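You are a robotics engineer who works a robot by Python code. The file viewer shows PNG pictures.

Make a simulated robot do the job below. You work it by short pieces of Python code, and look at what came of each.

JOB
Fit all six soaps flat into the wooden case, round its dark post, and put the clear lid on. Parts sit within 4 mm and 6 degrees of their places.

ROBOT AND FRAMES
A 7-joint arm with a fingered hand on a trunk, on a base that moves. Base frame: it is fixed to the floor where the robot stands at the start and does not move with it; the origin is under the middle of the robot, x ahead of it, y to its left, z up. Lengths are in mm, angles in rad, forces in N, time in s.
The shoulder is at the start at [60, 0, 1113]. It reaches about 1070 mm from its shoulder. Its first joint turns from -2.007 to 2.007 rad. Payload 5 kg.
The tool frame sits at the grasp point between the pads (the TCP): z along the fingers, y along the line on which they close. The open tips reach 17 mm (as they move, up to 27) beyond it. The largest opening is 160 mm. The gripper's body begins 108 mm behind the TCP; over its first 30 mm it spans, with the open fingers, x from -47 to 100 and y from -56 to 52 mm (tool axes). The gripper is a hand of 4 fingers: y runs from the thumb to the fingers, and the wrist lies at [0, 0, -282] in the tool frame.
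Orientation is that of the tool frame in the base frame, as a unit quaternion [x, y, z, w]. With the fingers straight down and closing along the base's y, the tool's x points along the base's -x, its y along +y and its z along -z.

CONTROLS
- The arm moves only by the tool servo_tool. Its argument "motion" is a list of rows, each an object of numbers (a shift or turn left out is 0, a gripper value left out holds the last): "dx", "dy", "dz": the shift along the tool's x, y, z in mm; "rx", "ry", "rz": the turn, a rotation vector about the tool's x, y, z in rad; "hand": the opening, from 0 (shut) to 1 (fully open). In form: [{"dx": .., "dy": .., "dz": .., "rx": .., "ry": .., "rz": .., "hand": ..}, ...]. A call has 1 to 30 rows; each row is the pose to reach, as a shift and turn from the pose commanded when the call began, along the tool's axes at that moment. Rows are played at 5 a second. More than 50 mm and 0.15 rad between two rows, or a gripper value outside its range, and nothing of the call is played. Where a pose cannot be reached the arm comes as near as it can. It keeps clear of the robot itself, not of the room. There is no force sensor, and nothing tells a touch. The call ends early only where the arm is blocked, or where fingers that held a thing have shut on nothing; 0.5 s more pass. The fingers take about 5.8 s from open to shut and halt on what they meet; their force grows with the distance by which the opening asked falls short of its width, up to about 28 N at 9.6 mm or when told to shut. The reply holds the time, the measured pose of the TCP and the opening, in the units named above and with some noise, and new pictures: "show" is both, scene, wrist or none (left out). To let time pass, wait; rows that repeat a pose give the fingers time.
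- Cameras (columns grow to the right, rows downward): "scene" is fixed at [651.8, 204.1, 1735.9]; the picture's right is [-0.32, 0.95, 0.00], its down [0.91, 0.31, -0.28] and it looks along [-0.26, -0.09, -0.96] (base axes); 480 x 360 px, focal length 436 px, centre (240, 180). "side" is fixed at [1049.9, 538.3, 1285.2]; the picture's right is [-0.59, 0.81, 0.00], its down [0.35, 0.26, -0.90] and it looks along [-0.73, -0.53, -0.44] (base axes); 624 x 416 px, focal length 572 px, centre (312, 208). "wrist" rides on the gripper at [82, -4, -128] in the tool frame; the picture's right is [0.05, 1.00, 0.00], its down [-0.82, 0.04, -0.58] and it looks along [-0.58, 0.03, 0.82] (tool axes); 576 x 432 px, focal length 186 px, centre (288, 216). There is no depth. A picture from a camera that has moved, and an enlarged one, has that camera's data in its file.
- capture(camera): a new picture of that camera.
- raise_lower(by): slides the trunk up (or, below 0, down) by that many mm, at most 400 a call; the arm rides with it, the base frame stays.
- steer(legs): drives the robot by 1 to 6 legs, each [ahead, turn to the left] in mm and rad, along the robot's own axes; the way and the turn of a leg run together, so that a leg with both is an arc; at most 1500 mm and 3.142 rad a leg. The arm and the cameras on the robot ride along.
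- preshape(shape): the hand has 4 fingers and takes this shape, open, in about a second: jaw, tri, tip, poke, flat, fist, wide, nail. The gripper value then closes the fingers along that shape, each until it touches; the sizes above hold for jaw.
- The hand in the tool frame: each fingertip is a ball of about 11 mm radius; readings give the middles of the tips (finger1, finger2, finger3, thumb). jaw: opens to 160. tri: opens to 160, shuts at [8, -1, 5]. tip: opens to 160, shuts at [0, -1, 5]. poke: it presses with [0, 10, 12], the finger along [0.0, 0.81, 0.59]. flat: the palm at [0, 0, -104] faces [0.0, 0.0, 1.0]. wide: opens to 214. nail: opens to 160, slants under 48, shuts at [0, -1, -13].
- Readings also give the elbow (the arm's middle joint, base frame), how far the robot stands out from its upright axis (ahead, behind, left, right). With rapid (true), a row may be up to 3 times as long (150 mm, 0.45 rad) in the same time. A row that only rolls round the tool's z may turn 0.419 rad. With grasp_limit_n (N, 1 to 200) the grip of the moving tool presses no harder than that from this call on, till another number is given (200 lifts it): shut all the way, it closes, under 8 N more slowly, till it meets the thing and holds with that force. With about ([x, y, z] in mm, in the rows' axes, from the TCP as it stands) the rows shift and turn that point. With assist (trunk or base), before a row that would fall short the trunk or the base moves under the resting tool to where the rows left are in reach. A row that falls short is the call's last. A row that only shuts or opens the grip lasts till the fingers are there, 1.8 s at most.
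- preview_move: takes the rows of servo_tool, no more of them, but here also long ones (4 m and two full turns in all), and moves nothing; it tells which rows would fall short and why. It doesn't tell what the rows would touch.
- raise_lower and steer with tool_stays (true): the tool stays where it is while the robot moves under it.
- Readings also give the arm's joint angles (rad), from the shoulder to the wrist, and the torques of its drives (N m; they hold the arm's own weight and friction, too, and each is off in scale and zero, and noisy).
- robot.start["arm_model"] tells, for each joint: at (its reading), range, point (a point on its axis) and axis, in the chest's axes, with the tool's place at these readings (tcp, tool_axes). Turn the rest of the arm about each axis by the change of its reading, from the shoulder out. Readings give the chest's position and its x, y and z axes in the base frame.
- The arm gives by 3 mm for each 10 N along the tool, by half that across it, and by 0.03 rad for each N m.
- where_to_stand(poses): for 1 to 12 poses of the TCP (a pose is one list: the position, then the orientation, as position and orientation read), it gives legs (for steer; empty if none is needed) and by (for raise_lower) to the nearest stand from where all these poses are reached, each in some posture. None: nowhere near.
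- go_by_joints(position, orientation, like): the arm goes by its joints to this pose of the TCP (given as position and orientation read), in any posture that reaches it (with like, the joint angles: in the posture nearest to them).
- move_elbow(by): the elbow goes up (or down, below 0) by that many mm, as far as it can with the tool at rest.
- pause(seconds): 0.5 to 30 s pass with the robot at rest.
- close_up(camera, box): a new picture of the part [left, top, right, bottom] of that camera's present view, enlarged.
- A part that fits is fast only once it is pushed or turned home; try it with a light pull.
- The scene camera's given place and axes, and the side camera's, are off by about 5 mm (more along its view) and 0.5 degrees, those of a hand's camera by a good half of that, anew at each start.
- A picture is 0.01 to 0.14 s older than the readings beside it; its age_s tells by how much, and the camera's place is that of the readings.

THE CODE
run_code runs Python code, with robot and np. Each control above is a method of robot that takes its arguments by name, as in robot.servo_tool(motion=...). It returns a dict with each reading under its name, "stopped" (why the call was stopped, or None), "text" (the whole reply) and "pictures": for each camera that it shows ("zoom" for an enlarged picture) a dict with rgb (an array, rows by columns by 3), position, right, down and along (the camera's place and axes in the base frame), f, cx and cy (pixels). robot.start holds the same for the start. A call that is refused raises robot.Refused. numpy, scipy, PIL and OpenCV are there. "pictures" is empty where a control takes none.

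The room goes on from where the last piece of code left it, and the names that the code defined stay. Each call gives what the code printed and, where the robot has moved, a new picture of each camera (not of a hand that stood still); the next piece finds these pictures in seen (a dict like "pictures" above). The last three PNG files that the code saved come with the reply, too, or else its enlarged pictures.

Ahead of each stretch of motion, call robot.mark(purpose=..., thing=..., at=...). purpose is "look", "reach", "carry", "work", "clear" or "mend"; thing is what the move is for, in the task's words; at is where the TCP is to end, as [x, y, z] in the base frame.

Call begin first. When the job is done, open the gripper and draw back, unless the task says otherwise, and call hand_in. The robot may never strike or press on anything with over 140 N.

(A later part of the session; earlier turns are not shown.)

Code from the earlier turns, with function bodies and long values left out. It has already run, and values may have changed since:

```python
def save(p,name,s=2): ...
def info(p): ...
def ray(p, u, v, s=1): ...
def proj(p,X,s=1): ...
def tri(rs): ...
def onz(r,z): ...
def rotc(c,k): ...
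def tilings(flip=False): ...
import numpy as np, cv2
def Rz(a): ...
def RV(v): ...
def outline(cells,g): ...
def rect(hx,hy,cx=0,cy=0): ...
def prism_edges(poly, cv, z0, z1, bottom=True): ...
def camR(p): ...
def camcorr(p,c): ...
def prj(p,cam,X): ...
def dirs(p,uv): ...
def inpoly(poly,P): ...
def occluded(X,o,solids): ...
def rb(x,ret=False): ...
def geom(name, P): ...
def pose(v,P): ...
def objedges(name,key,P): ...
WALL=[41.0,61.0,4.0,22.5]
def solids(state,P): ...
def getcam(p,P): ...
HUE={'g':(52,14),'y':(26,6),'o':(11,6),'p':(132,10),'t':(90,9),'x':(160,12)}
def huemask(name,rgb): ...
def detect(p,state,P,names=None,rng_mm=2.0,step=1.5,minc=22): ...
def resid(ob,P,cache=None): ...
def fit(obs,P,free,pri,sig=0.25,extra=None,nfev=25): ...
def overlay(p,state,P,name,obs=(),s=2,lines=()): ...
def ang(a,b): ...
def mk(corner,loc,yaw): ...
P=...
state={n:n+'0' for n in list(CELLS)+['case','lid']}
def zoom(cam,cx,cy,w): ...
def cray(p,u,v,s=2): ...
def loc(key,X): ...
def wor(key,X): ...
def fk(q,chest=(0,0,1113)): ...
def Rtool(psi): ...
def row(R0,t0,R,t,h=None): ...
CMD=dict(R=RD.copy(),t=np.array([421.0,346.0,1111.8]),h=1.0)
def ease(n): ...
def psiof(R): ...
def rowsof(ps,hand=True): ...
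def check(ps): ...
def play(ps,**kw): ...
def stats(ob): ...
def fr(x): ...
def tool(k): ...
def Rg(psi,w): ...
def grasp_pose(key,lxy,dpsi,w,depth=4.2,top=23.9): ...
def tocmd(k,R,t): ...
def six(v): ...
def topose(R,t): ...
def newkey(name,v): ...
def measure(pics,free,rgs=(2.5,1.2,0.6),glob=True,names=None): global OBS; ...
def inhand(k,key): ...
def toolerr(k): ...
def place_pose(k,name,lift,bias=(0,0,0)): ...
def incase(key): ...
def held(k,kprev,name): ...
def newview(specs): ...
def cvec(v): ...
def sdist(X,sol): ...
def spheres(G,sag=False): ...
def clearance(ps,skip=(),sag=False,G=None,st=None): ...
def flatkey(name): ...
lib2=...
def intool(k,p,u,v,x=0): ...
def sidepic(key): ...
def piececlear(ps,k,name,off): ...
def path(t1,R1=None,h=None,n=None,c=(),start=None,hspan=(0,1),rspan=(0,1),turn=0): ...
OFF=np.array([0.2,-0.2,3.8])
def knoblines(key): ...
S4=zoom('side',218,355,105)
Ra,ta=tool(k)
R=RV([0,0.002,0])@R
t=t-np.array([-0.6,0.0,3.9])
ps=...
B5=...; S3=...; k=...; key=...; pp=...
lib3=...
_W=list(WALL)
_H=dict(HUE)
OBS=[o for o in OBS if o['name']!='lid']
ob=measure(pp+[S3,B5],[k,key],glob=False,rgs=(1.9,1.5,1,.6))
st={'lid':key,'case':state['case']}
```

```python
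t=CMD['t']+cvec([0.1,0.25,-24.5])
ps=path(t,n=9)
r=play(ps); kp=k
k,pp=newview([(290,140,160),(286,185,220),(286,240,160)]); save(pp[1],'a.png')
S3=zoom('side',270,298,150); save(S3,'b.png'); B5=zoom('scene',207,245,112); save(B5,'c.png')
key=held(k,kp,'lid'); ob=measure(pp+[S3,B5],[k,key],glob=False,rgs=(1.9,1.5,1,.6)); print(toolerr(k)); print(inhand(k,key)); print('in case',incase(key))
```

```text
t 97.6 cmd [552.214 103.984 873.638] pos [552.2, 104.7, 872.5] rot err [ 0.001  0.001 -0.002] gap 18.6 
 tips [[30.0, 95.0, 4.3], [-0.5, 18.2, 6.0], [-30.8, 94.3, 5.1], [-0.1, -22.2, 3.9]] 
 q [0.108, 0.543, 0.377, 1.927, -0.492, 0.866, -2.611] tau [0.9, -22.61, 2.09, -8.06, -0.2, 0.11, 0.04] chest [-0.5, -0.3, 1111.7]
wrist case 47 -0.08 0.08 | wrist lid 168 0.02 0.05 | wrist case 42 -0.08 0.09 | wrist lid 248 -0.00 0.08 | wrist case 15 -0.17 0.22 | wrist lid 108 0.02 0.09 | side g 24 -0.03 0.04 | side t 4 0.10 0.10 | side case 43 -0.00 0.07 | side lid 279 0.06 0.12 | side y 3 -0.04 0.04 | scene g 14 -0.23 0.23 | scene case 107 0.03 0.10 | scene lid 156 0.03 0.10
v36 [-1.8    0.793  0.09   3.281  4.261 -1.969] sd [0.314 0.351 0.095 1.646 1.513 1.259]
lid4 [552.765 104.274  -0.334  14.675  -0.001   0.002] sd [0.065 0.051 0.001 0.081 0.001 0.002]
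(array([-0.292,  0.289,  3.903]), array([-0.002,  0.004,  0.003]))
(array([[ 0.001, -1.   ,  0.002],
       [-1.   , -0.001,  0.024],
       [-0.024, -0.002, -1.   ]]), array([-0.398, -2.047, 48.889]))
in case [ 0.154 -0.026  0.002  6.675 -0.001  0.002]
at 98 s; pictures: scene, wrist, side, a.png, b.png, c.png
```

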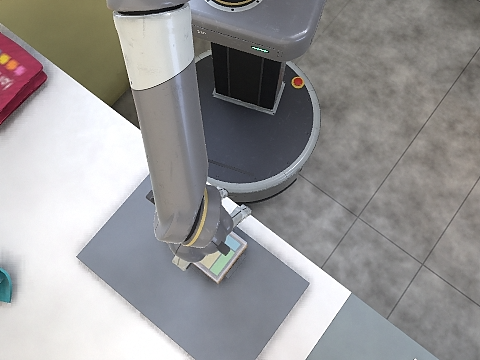

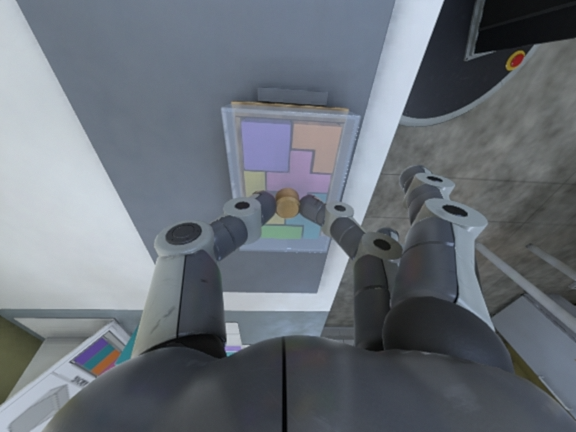

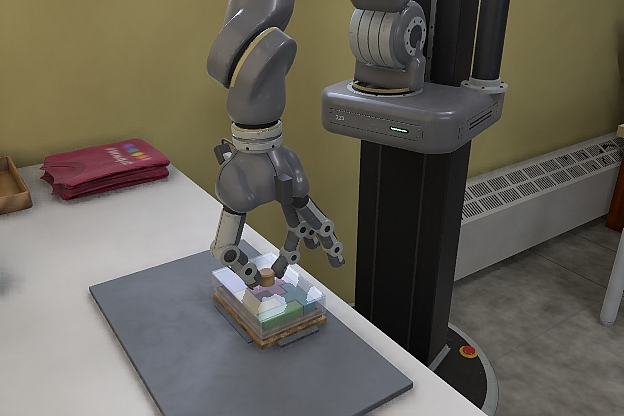

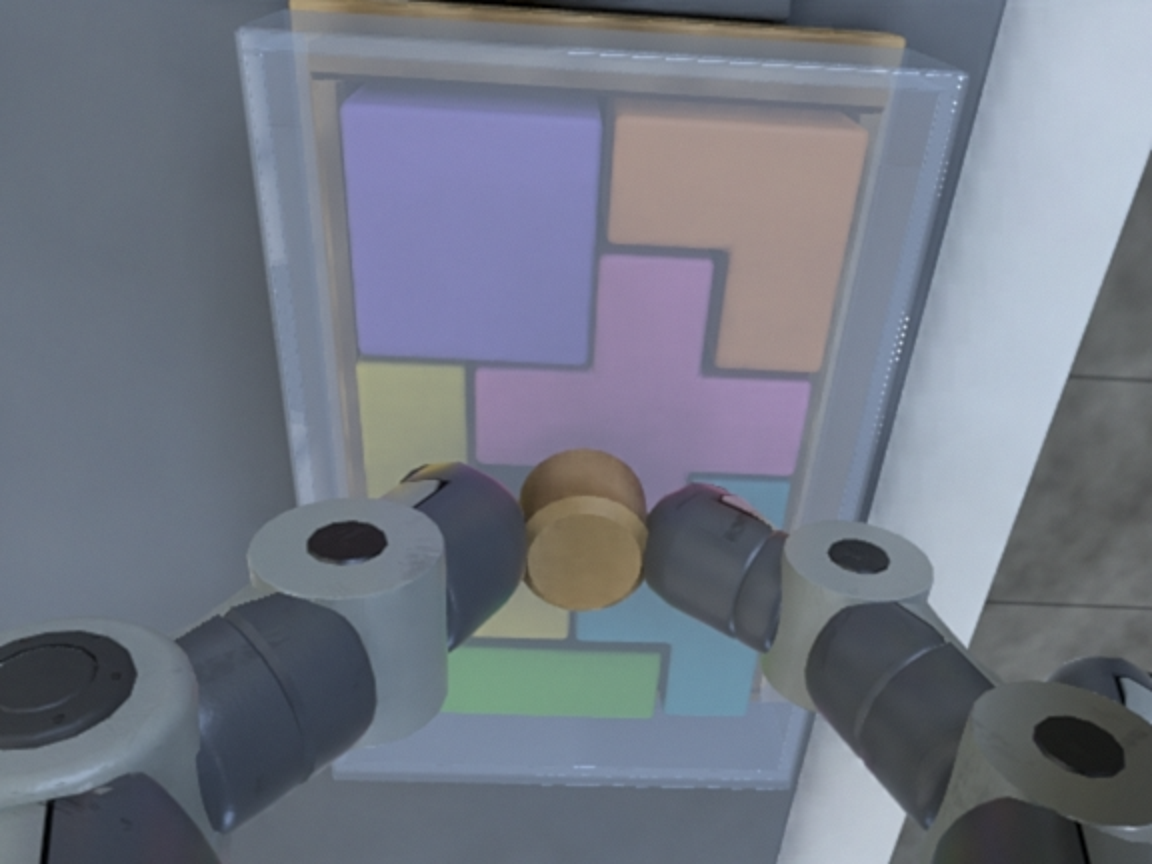

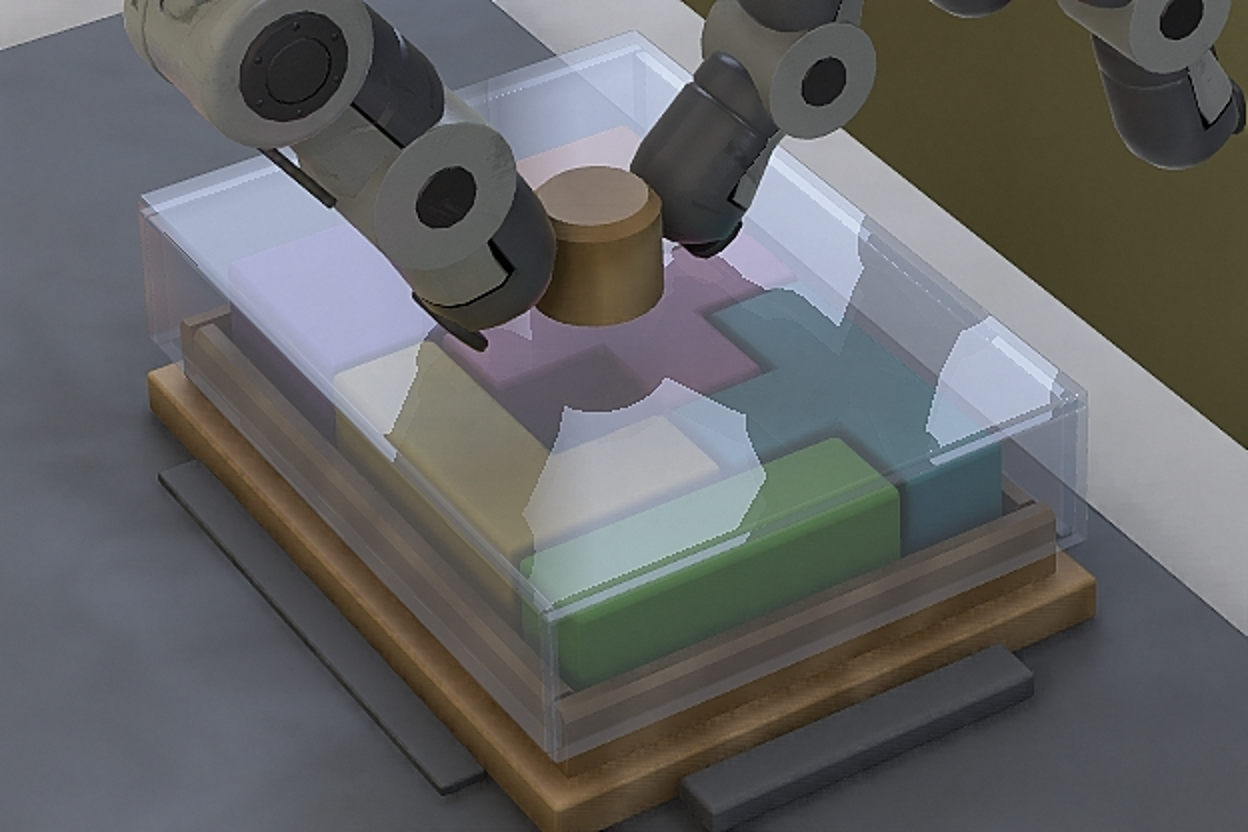

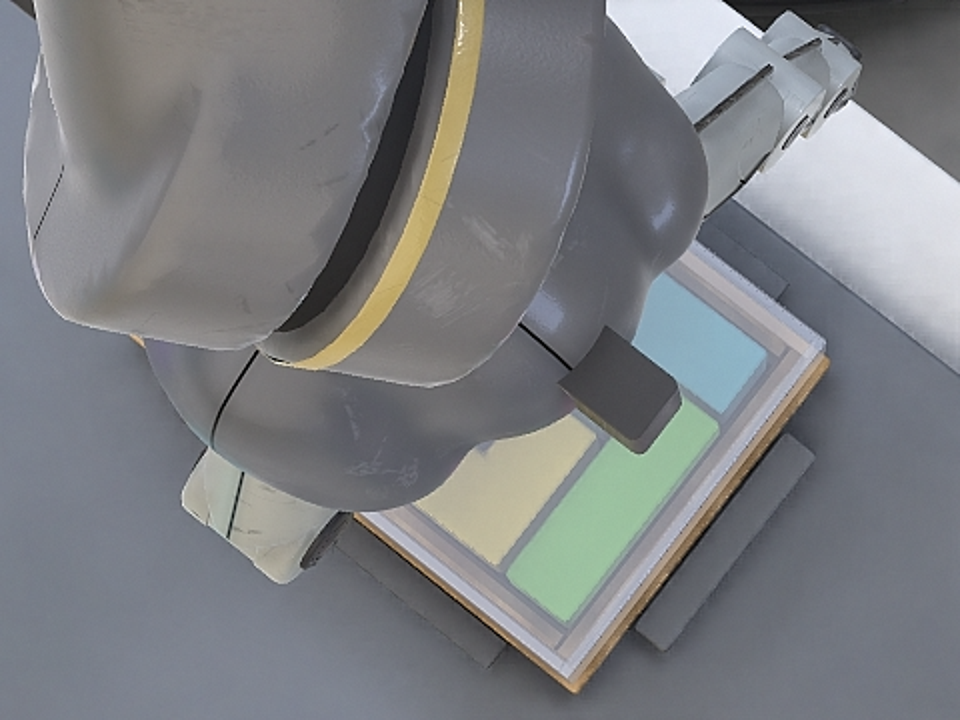

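```python
t=CMD['t']+cvec([-0.1,0,-9.2])
robot.mark(purpose='work',thing='clear lid',at=[float(x) for x in t])
r=play(path(t,n=5)); kp=k
k,pp=newview([(290,140,160),(286,185,220),(286,240,160)]); save(pp[1],'a.png')
S3=zoom('side',270,298,150); save(S3,'b.png'); B5=zoom('scene',207,245,112)
v=P[key].copy(); v[3]=8; key=newkey('lid',v); ob=measure(pp+[S3,B5],[k,key],glob=False,rgs=(1.9,1.5,1,.6)); print(toolerr(k)); print(inhand(k,key)); print('in case',incase(key))
```

```text
t 98.8 cmd [552.119 104.017 864.438] pos [551.6, 104.4, 866.5] rot err [-0.001 -0.     0.001] gap 18.6 
 tips [[30.0, 95.0, 4.3], [-0.5, 18.2, 6.0], [-30.8, 94.3, 5.1], [-0.1, -22.2, 3.9]] 
 q [0.103, 0.557, 0.374, 1.929, -0.497, 0.845, -2.599] tau [2.33, -21.4, 2.1, -5.79, -0.02, 0.31, 0.02] chest [-0.7, -0.3, 1111.8]
wrist case 75 -0.10 0.10 | wrist lid 151 0.05 0.06 | wrist case 30 -0.10 0.11 | wrist lid 218 0.01 0.07 | wrist case 3 0.26 0.26 | wrist lid 109 0.00 0.08 | side g 23 -0.05 0.05 | side case 37 0.01 0.09 | side lid 209 0.07 0.14 | side y 8 -0.14 0.14 | scene g 20 -0.18 0.18 | scene case 81 0.06 0.08 | scene lid 137 0.00 0.07 | scene y 3 -0.65 0.65
v37 [-1.074  0.154  0.355  4.109  4.504 -0.481] sd [0.358 0.351 0.125 1.772 1.819 1.207]
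lid5 [553.082 104.636  -0.333   7.562  -0.001   0.007] sd [0.06  0.062 0.001 0.091 0.002 0.002]
(array([0.391, 0.504, 5.797]), array([-0.003,  0.005,  0.005]))
(array([[ 0.001, -1.   ,  0.002],
       [-1.   , -0.001,  0.019],
       [-0.019, -0.002, -1.   ]]), array([-0.44 , -1.758, 48.703]))
in case [ 0.333  0.42   0.004 -0.438 -0.001  0.007]
at 99 s; pictures: scene, wrist, side, a.png, b.png
```

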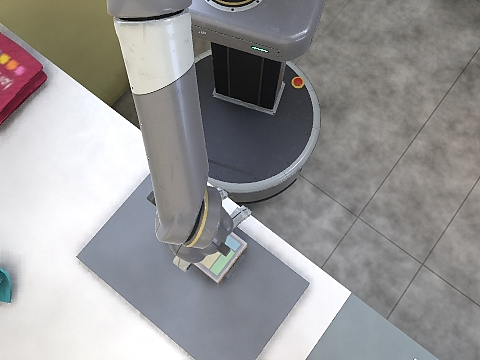

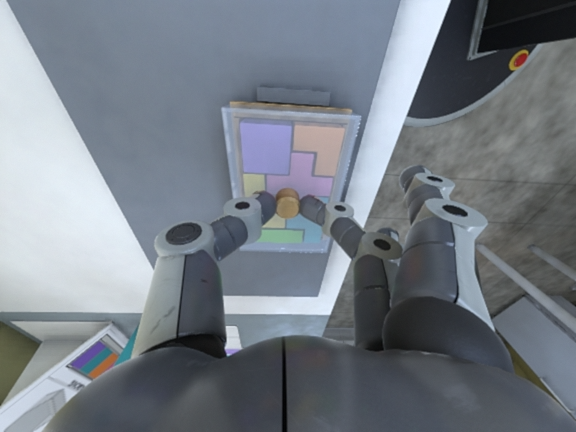

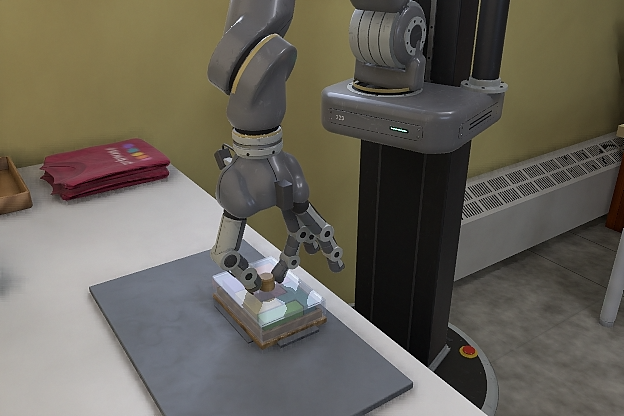

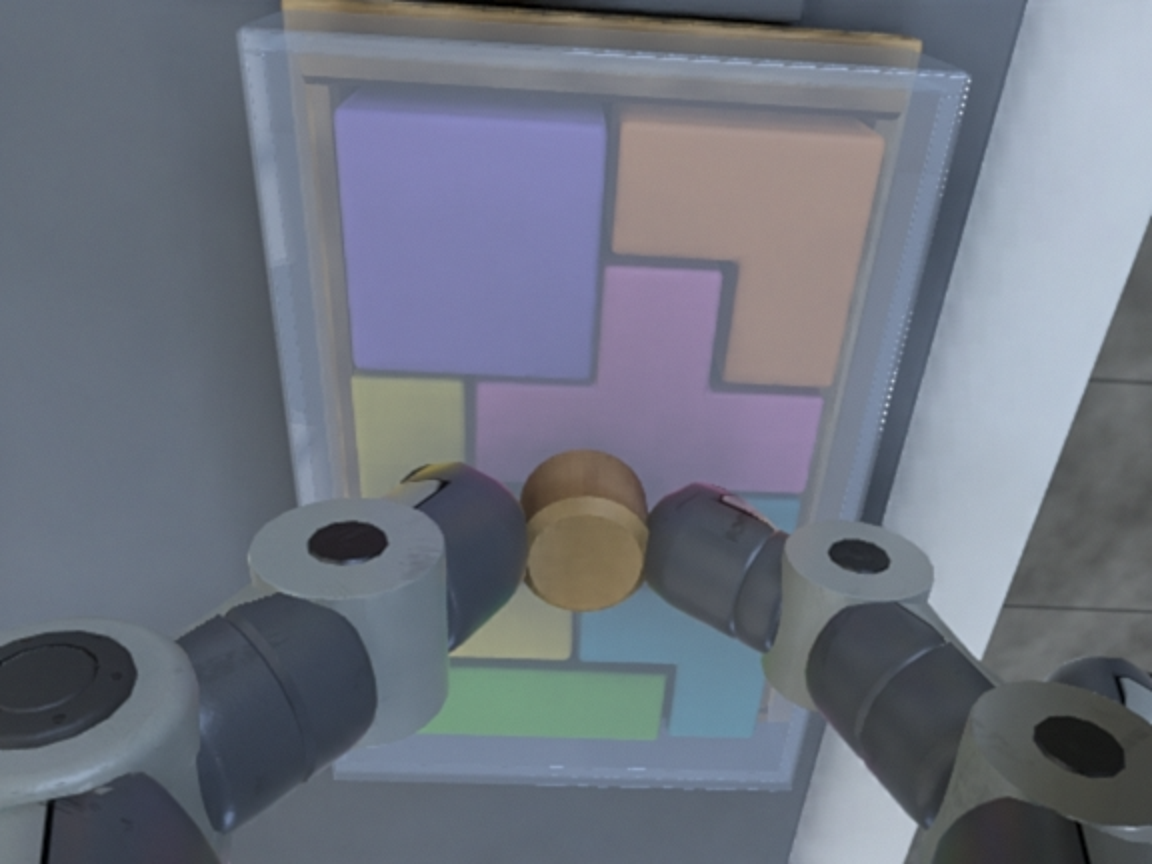

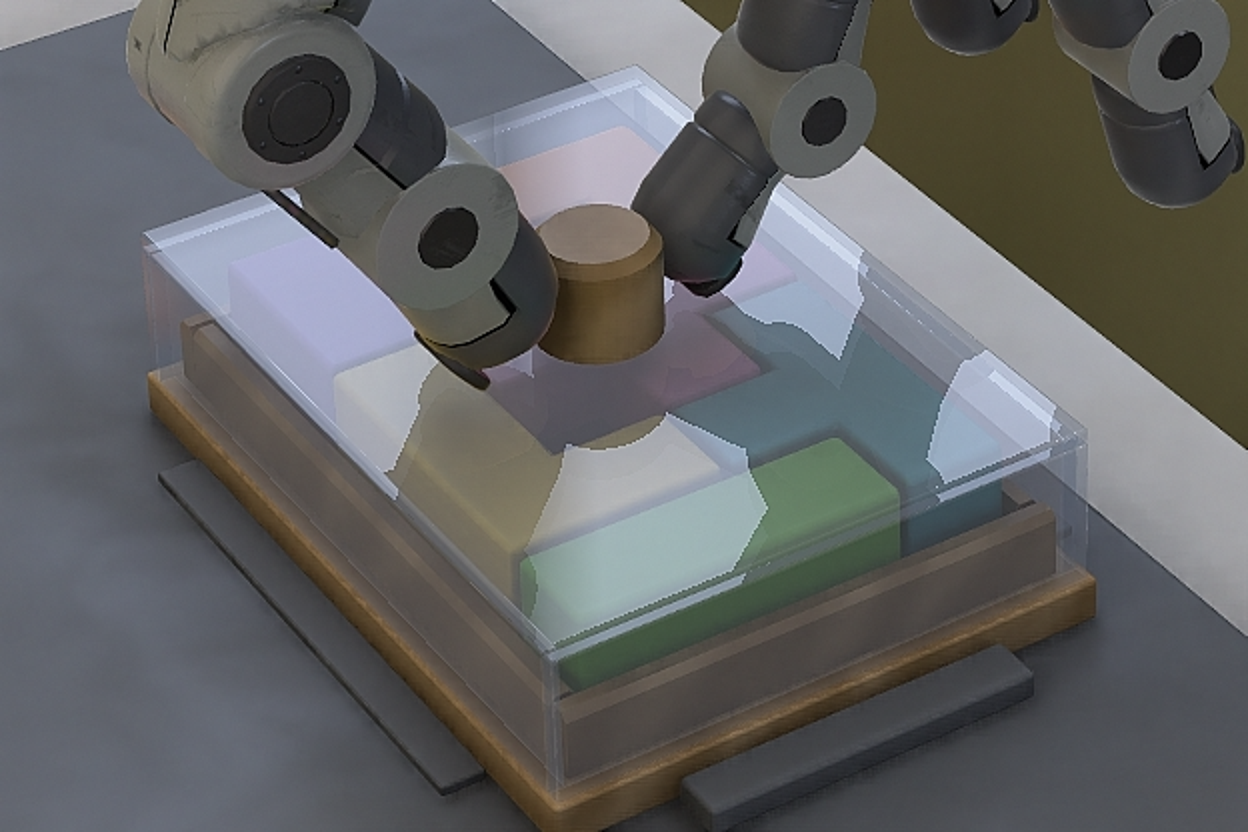

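```python
end=np.array([500.,-90,1010])
robot.mark(purpose='clear',thing='clear lid',at=[float(x) for x in end])
t=CMD['t']+[0,0,2.0]
r=play([(CMD['R'],t,CMD['h']),(CMD['R'],t,32/160)])
ps=path(end,Rtool(0.8),h=120/160,n=17,c=[CMD['t']+[0,0,70],CMD['t']+[0,0,130]],hspan=(.05,1),rspan=(.15,1))
if r['finger_gap']>26 and check(ps):
    r=play(ps,grasp_limit_n=200)
    S3=zoom('side',270,300,141); save(S3,'b.png'); B5=zoom('scene',207,245,112); save(B5,'c.png')
    ck=newkey('case',P[state['case']]); key=newkey('lid',P[key])
    ob=measure([S3,B5],[ck,key],glob=False,rgs=(1.5,1,.6),names=['case','lid']); print('lid',incase(key)); print(P[ck]-P['case0'])
    overlay(B5,{n:state[n] for n in 'gopxty'},P,'a.png')
```

```text
t 100.4 cmd [552.119 104.017 866.438] pos [552.5, 104.1, 866.3] rot err [-0.001 -0.    -0.002] gap 33.5 
 tips [[31.1, 122.2, -12.7], [0.3, 26.3, 6.0], [-29.5, 123.3, -13.4], [-1.0, -30.9, 4.4]] 
 q [0.106, 0.557, 0.374, 1.927, -0.496, 0.848, -2.602] tau [0.78, -22.05, 1.85, -6.54, -0.13, 0.13, 0.0] chest [-0.7, -0.3, 1111.8]
rows 17 max step 31.8310479244806 max turn 0.04017066051564736
every row is in reach
t 104.1 cmd [ 500.  -90. 1010.] pos [499.6, -89.9, 1007.9] rot err [ 0.001 -0.002  0.003] gap 116.5 
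 tips [[30.3, 121.7, -11.9], [-0.2, 69.2, 6.6], [-29.2, 123.6, -15.2], [0.1, -72.2, 4.3]] 
 q [0.438, 0.178, 0.257, 2.018, -0.356, 1.114, -2.831] tau [0.19, -15.89, -0.11, -9.89, -0.22, 0.18, -0.04] chest [-0.6, -0.4, 1111.7]
side case 39 -0.02 0.05 | side lid 177 0.03 0.12 | scene case 183 0.02 0.04 | scene lid 252 -0.06 0.07
case13 [552.651 104.366  -0.337] sd [0.048 0.079 0.001]
lid6 [552.91  104.317  -0.334   7.522  -0.004   0.003] sd [0.073 0.063 0.001 0.119 0.002 0.002]
lid [ 0.26   0.04   0.003 -0.478 -0.004  0.003]
[ 0.681 -0.196  0.004]
at 104 s; pictures: scene, wrist, side, b.png, c.png, a.png
```

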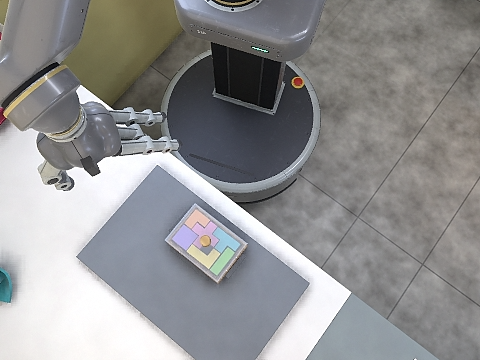

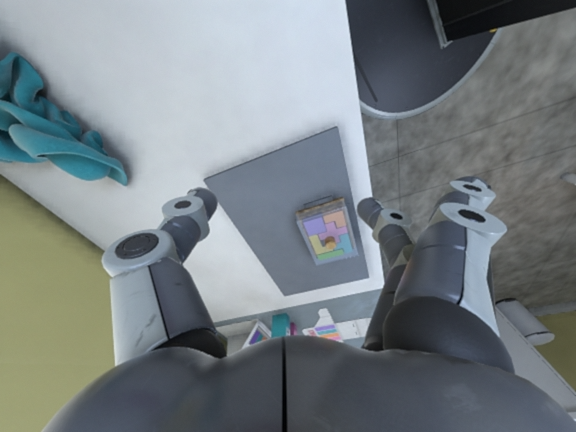

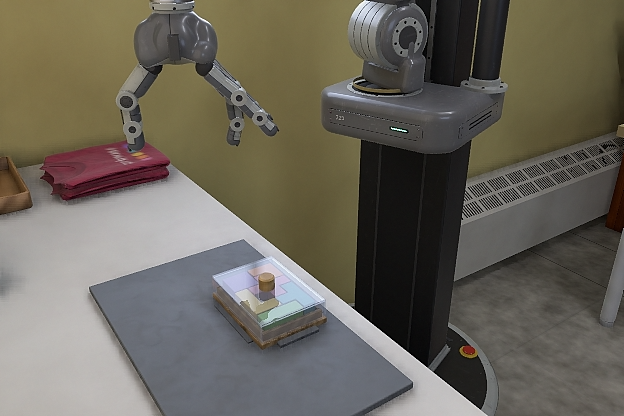

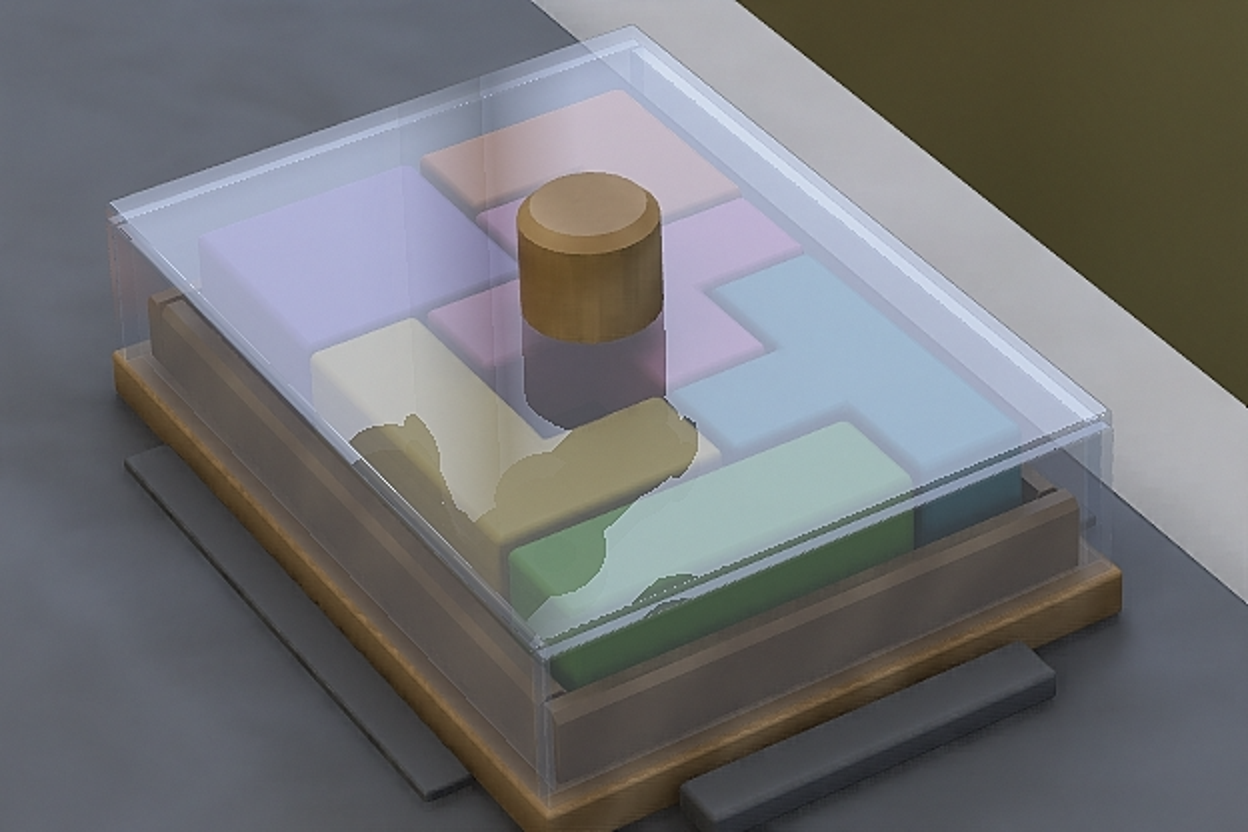

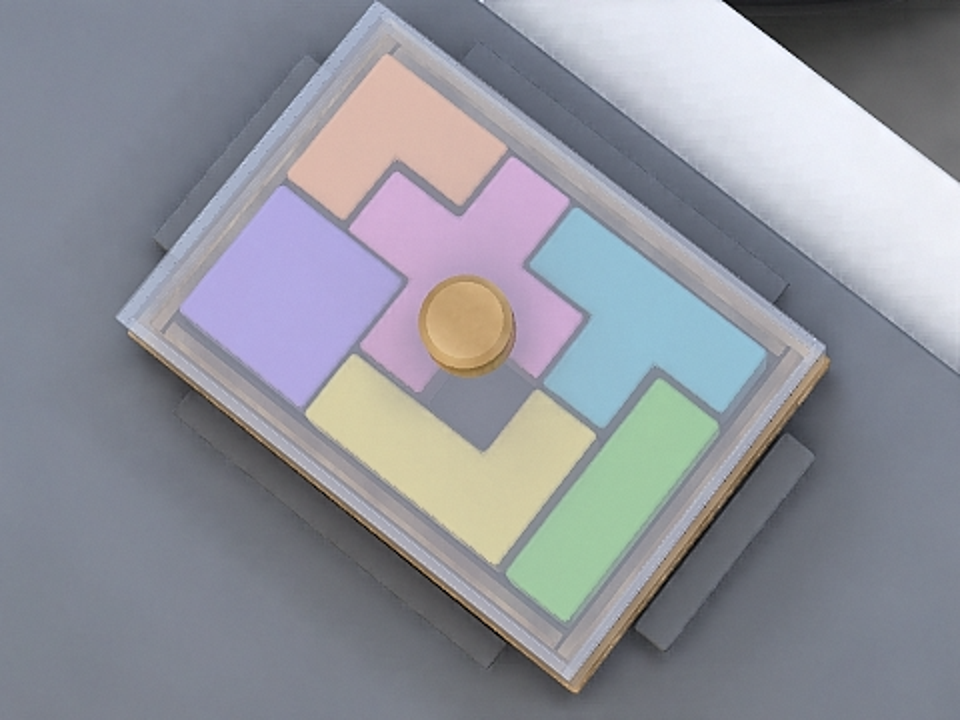

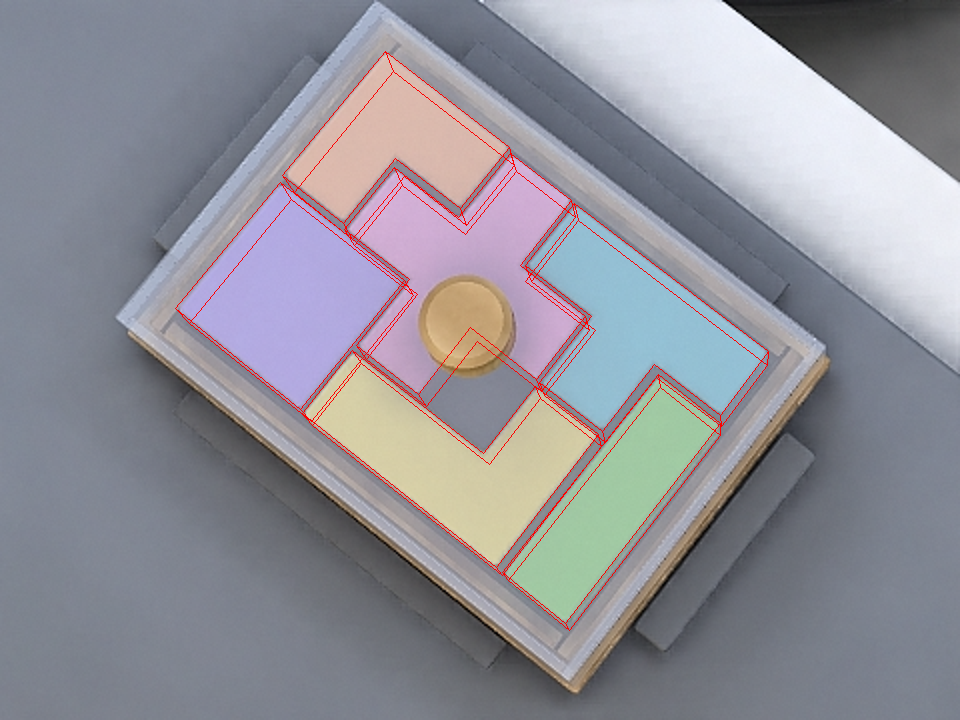

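Request:
hand_in()

```text
Handed in.
```

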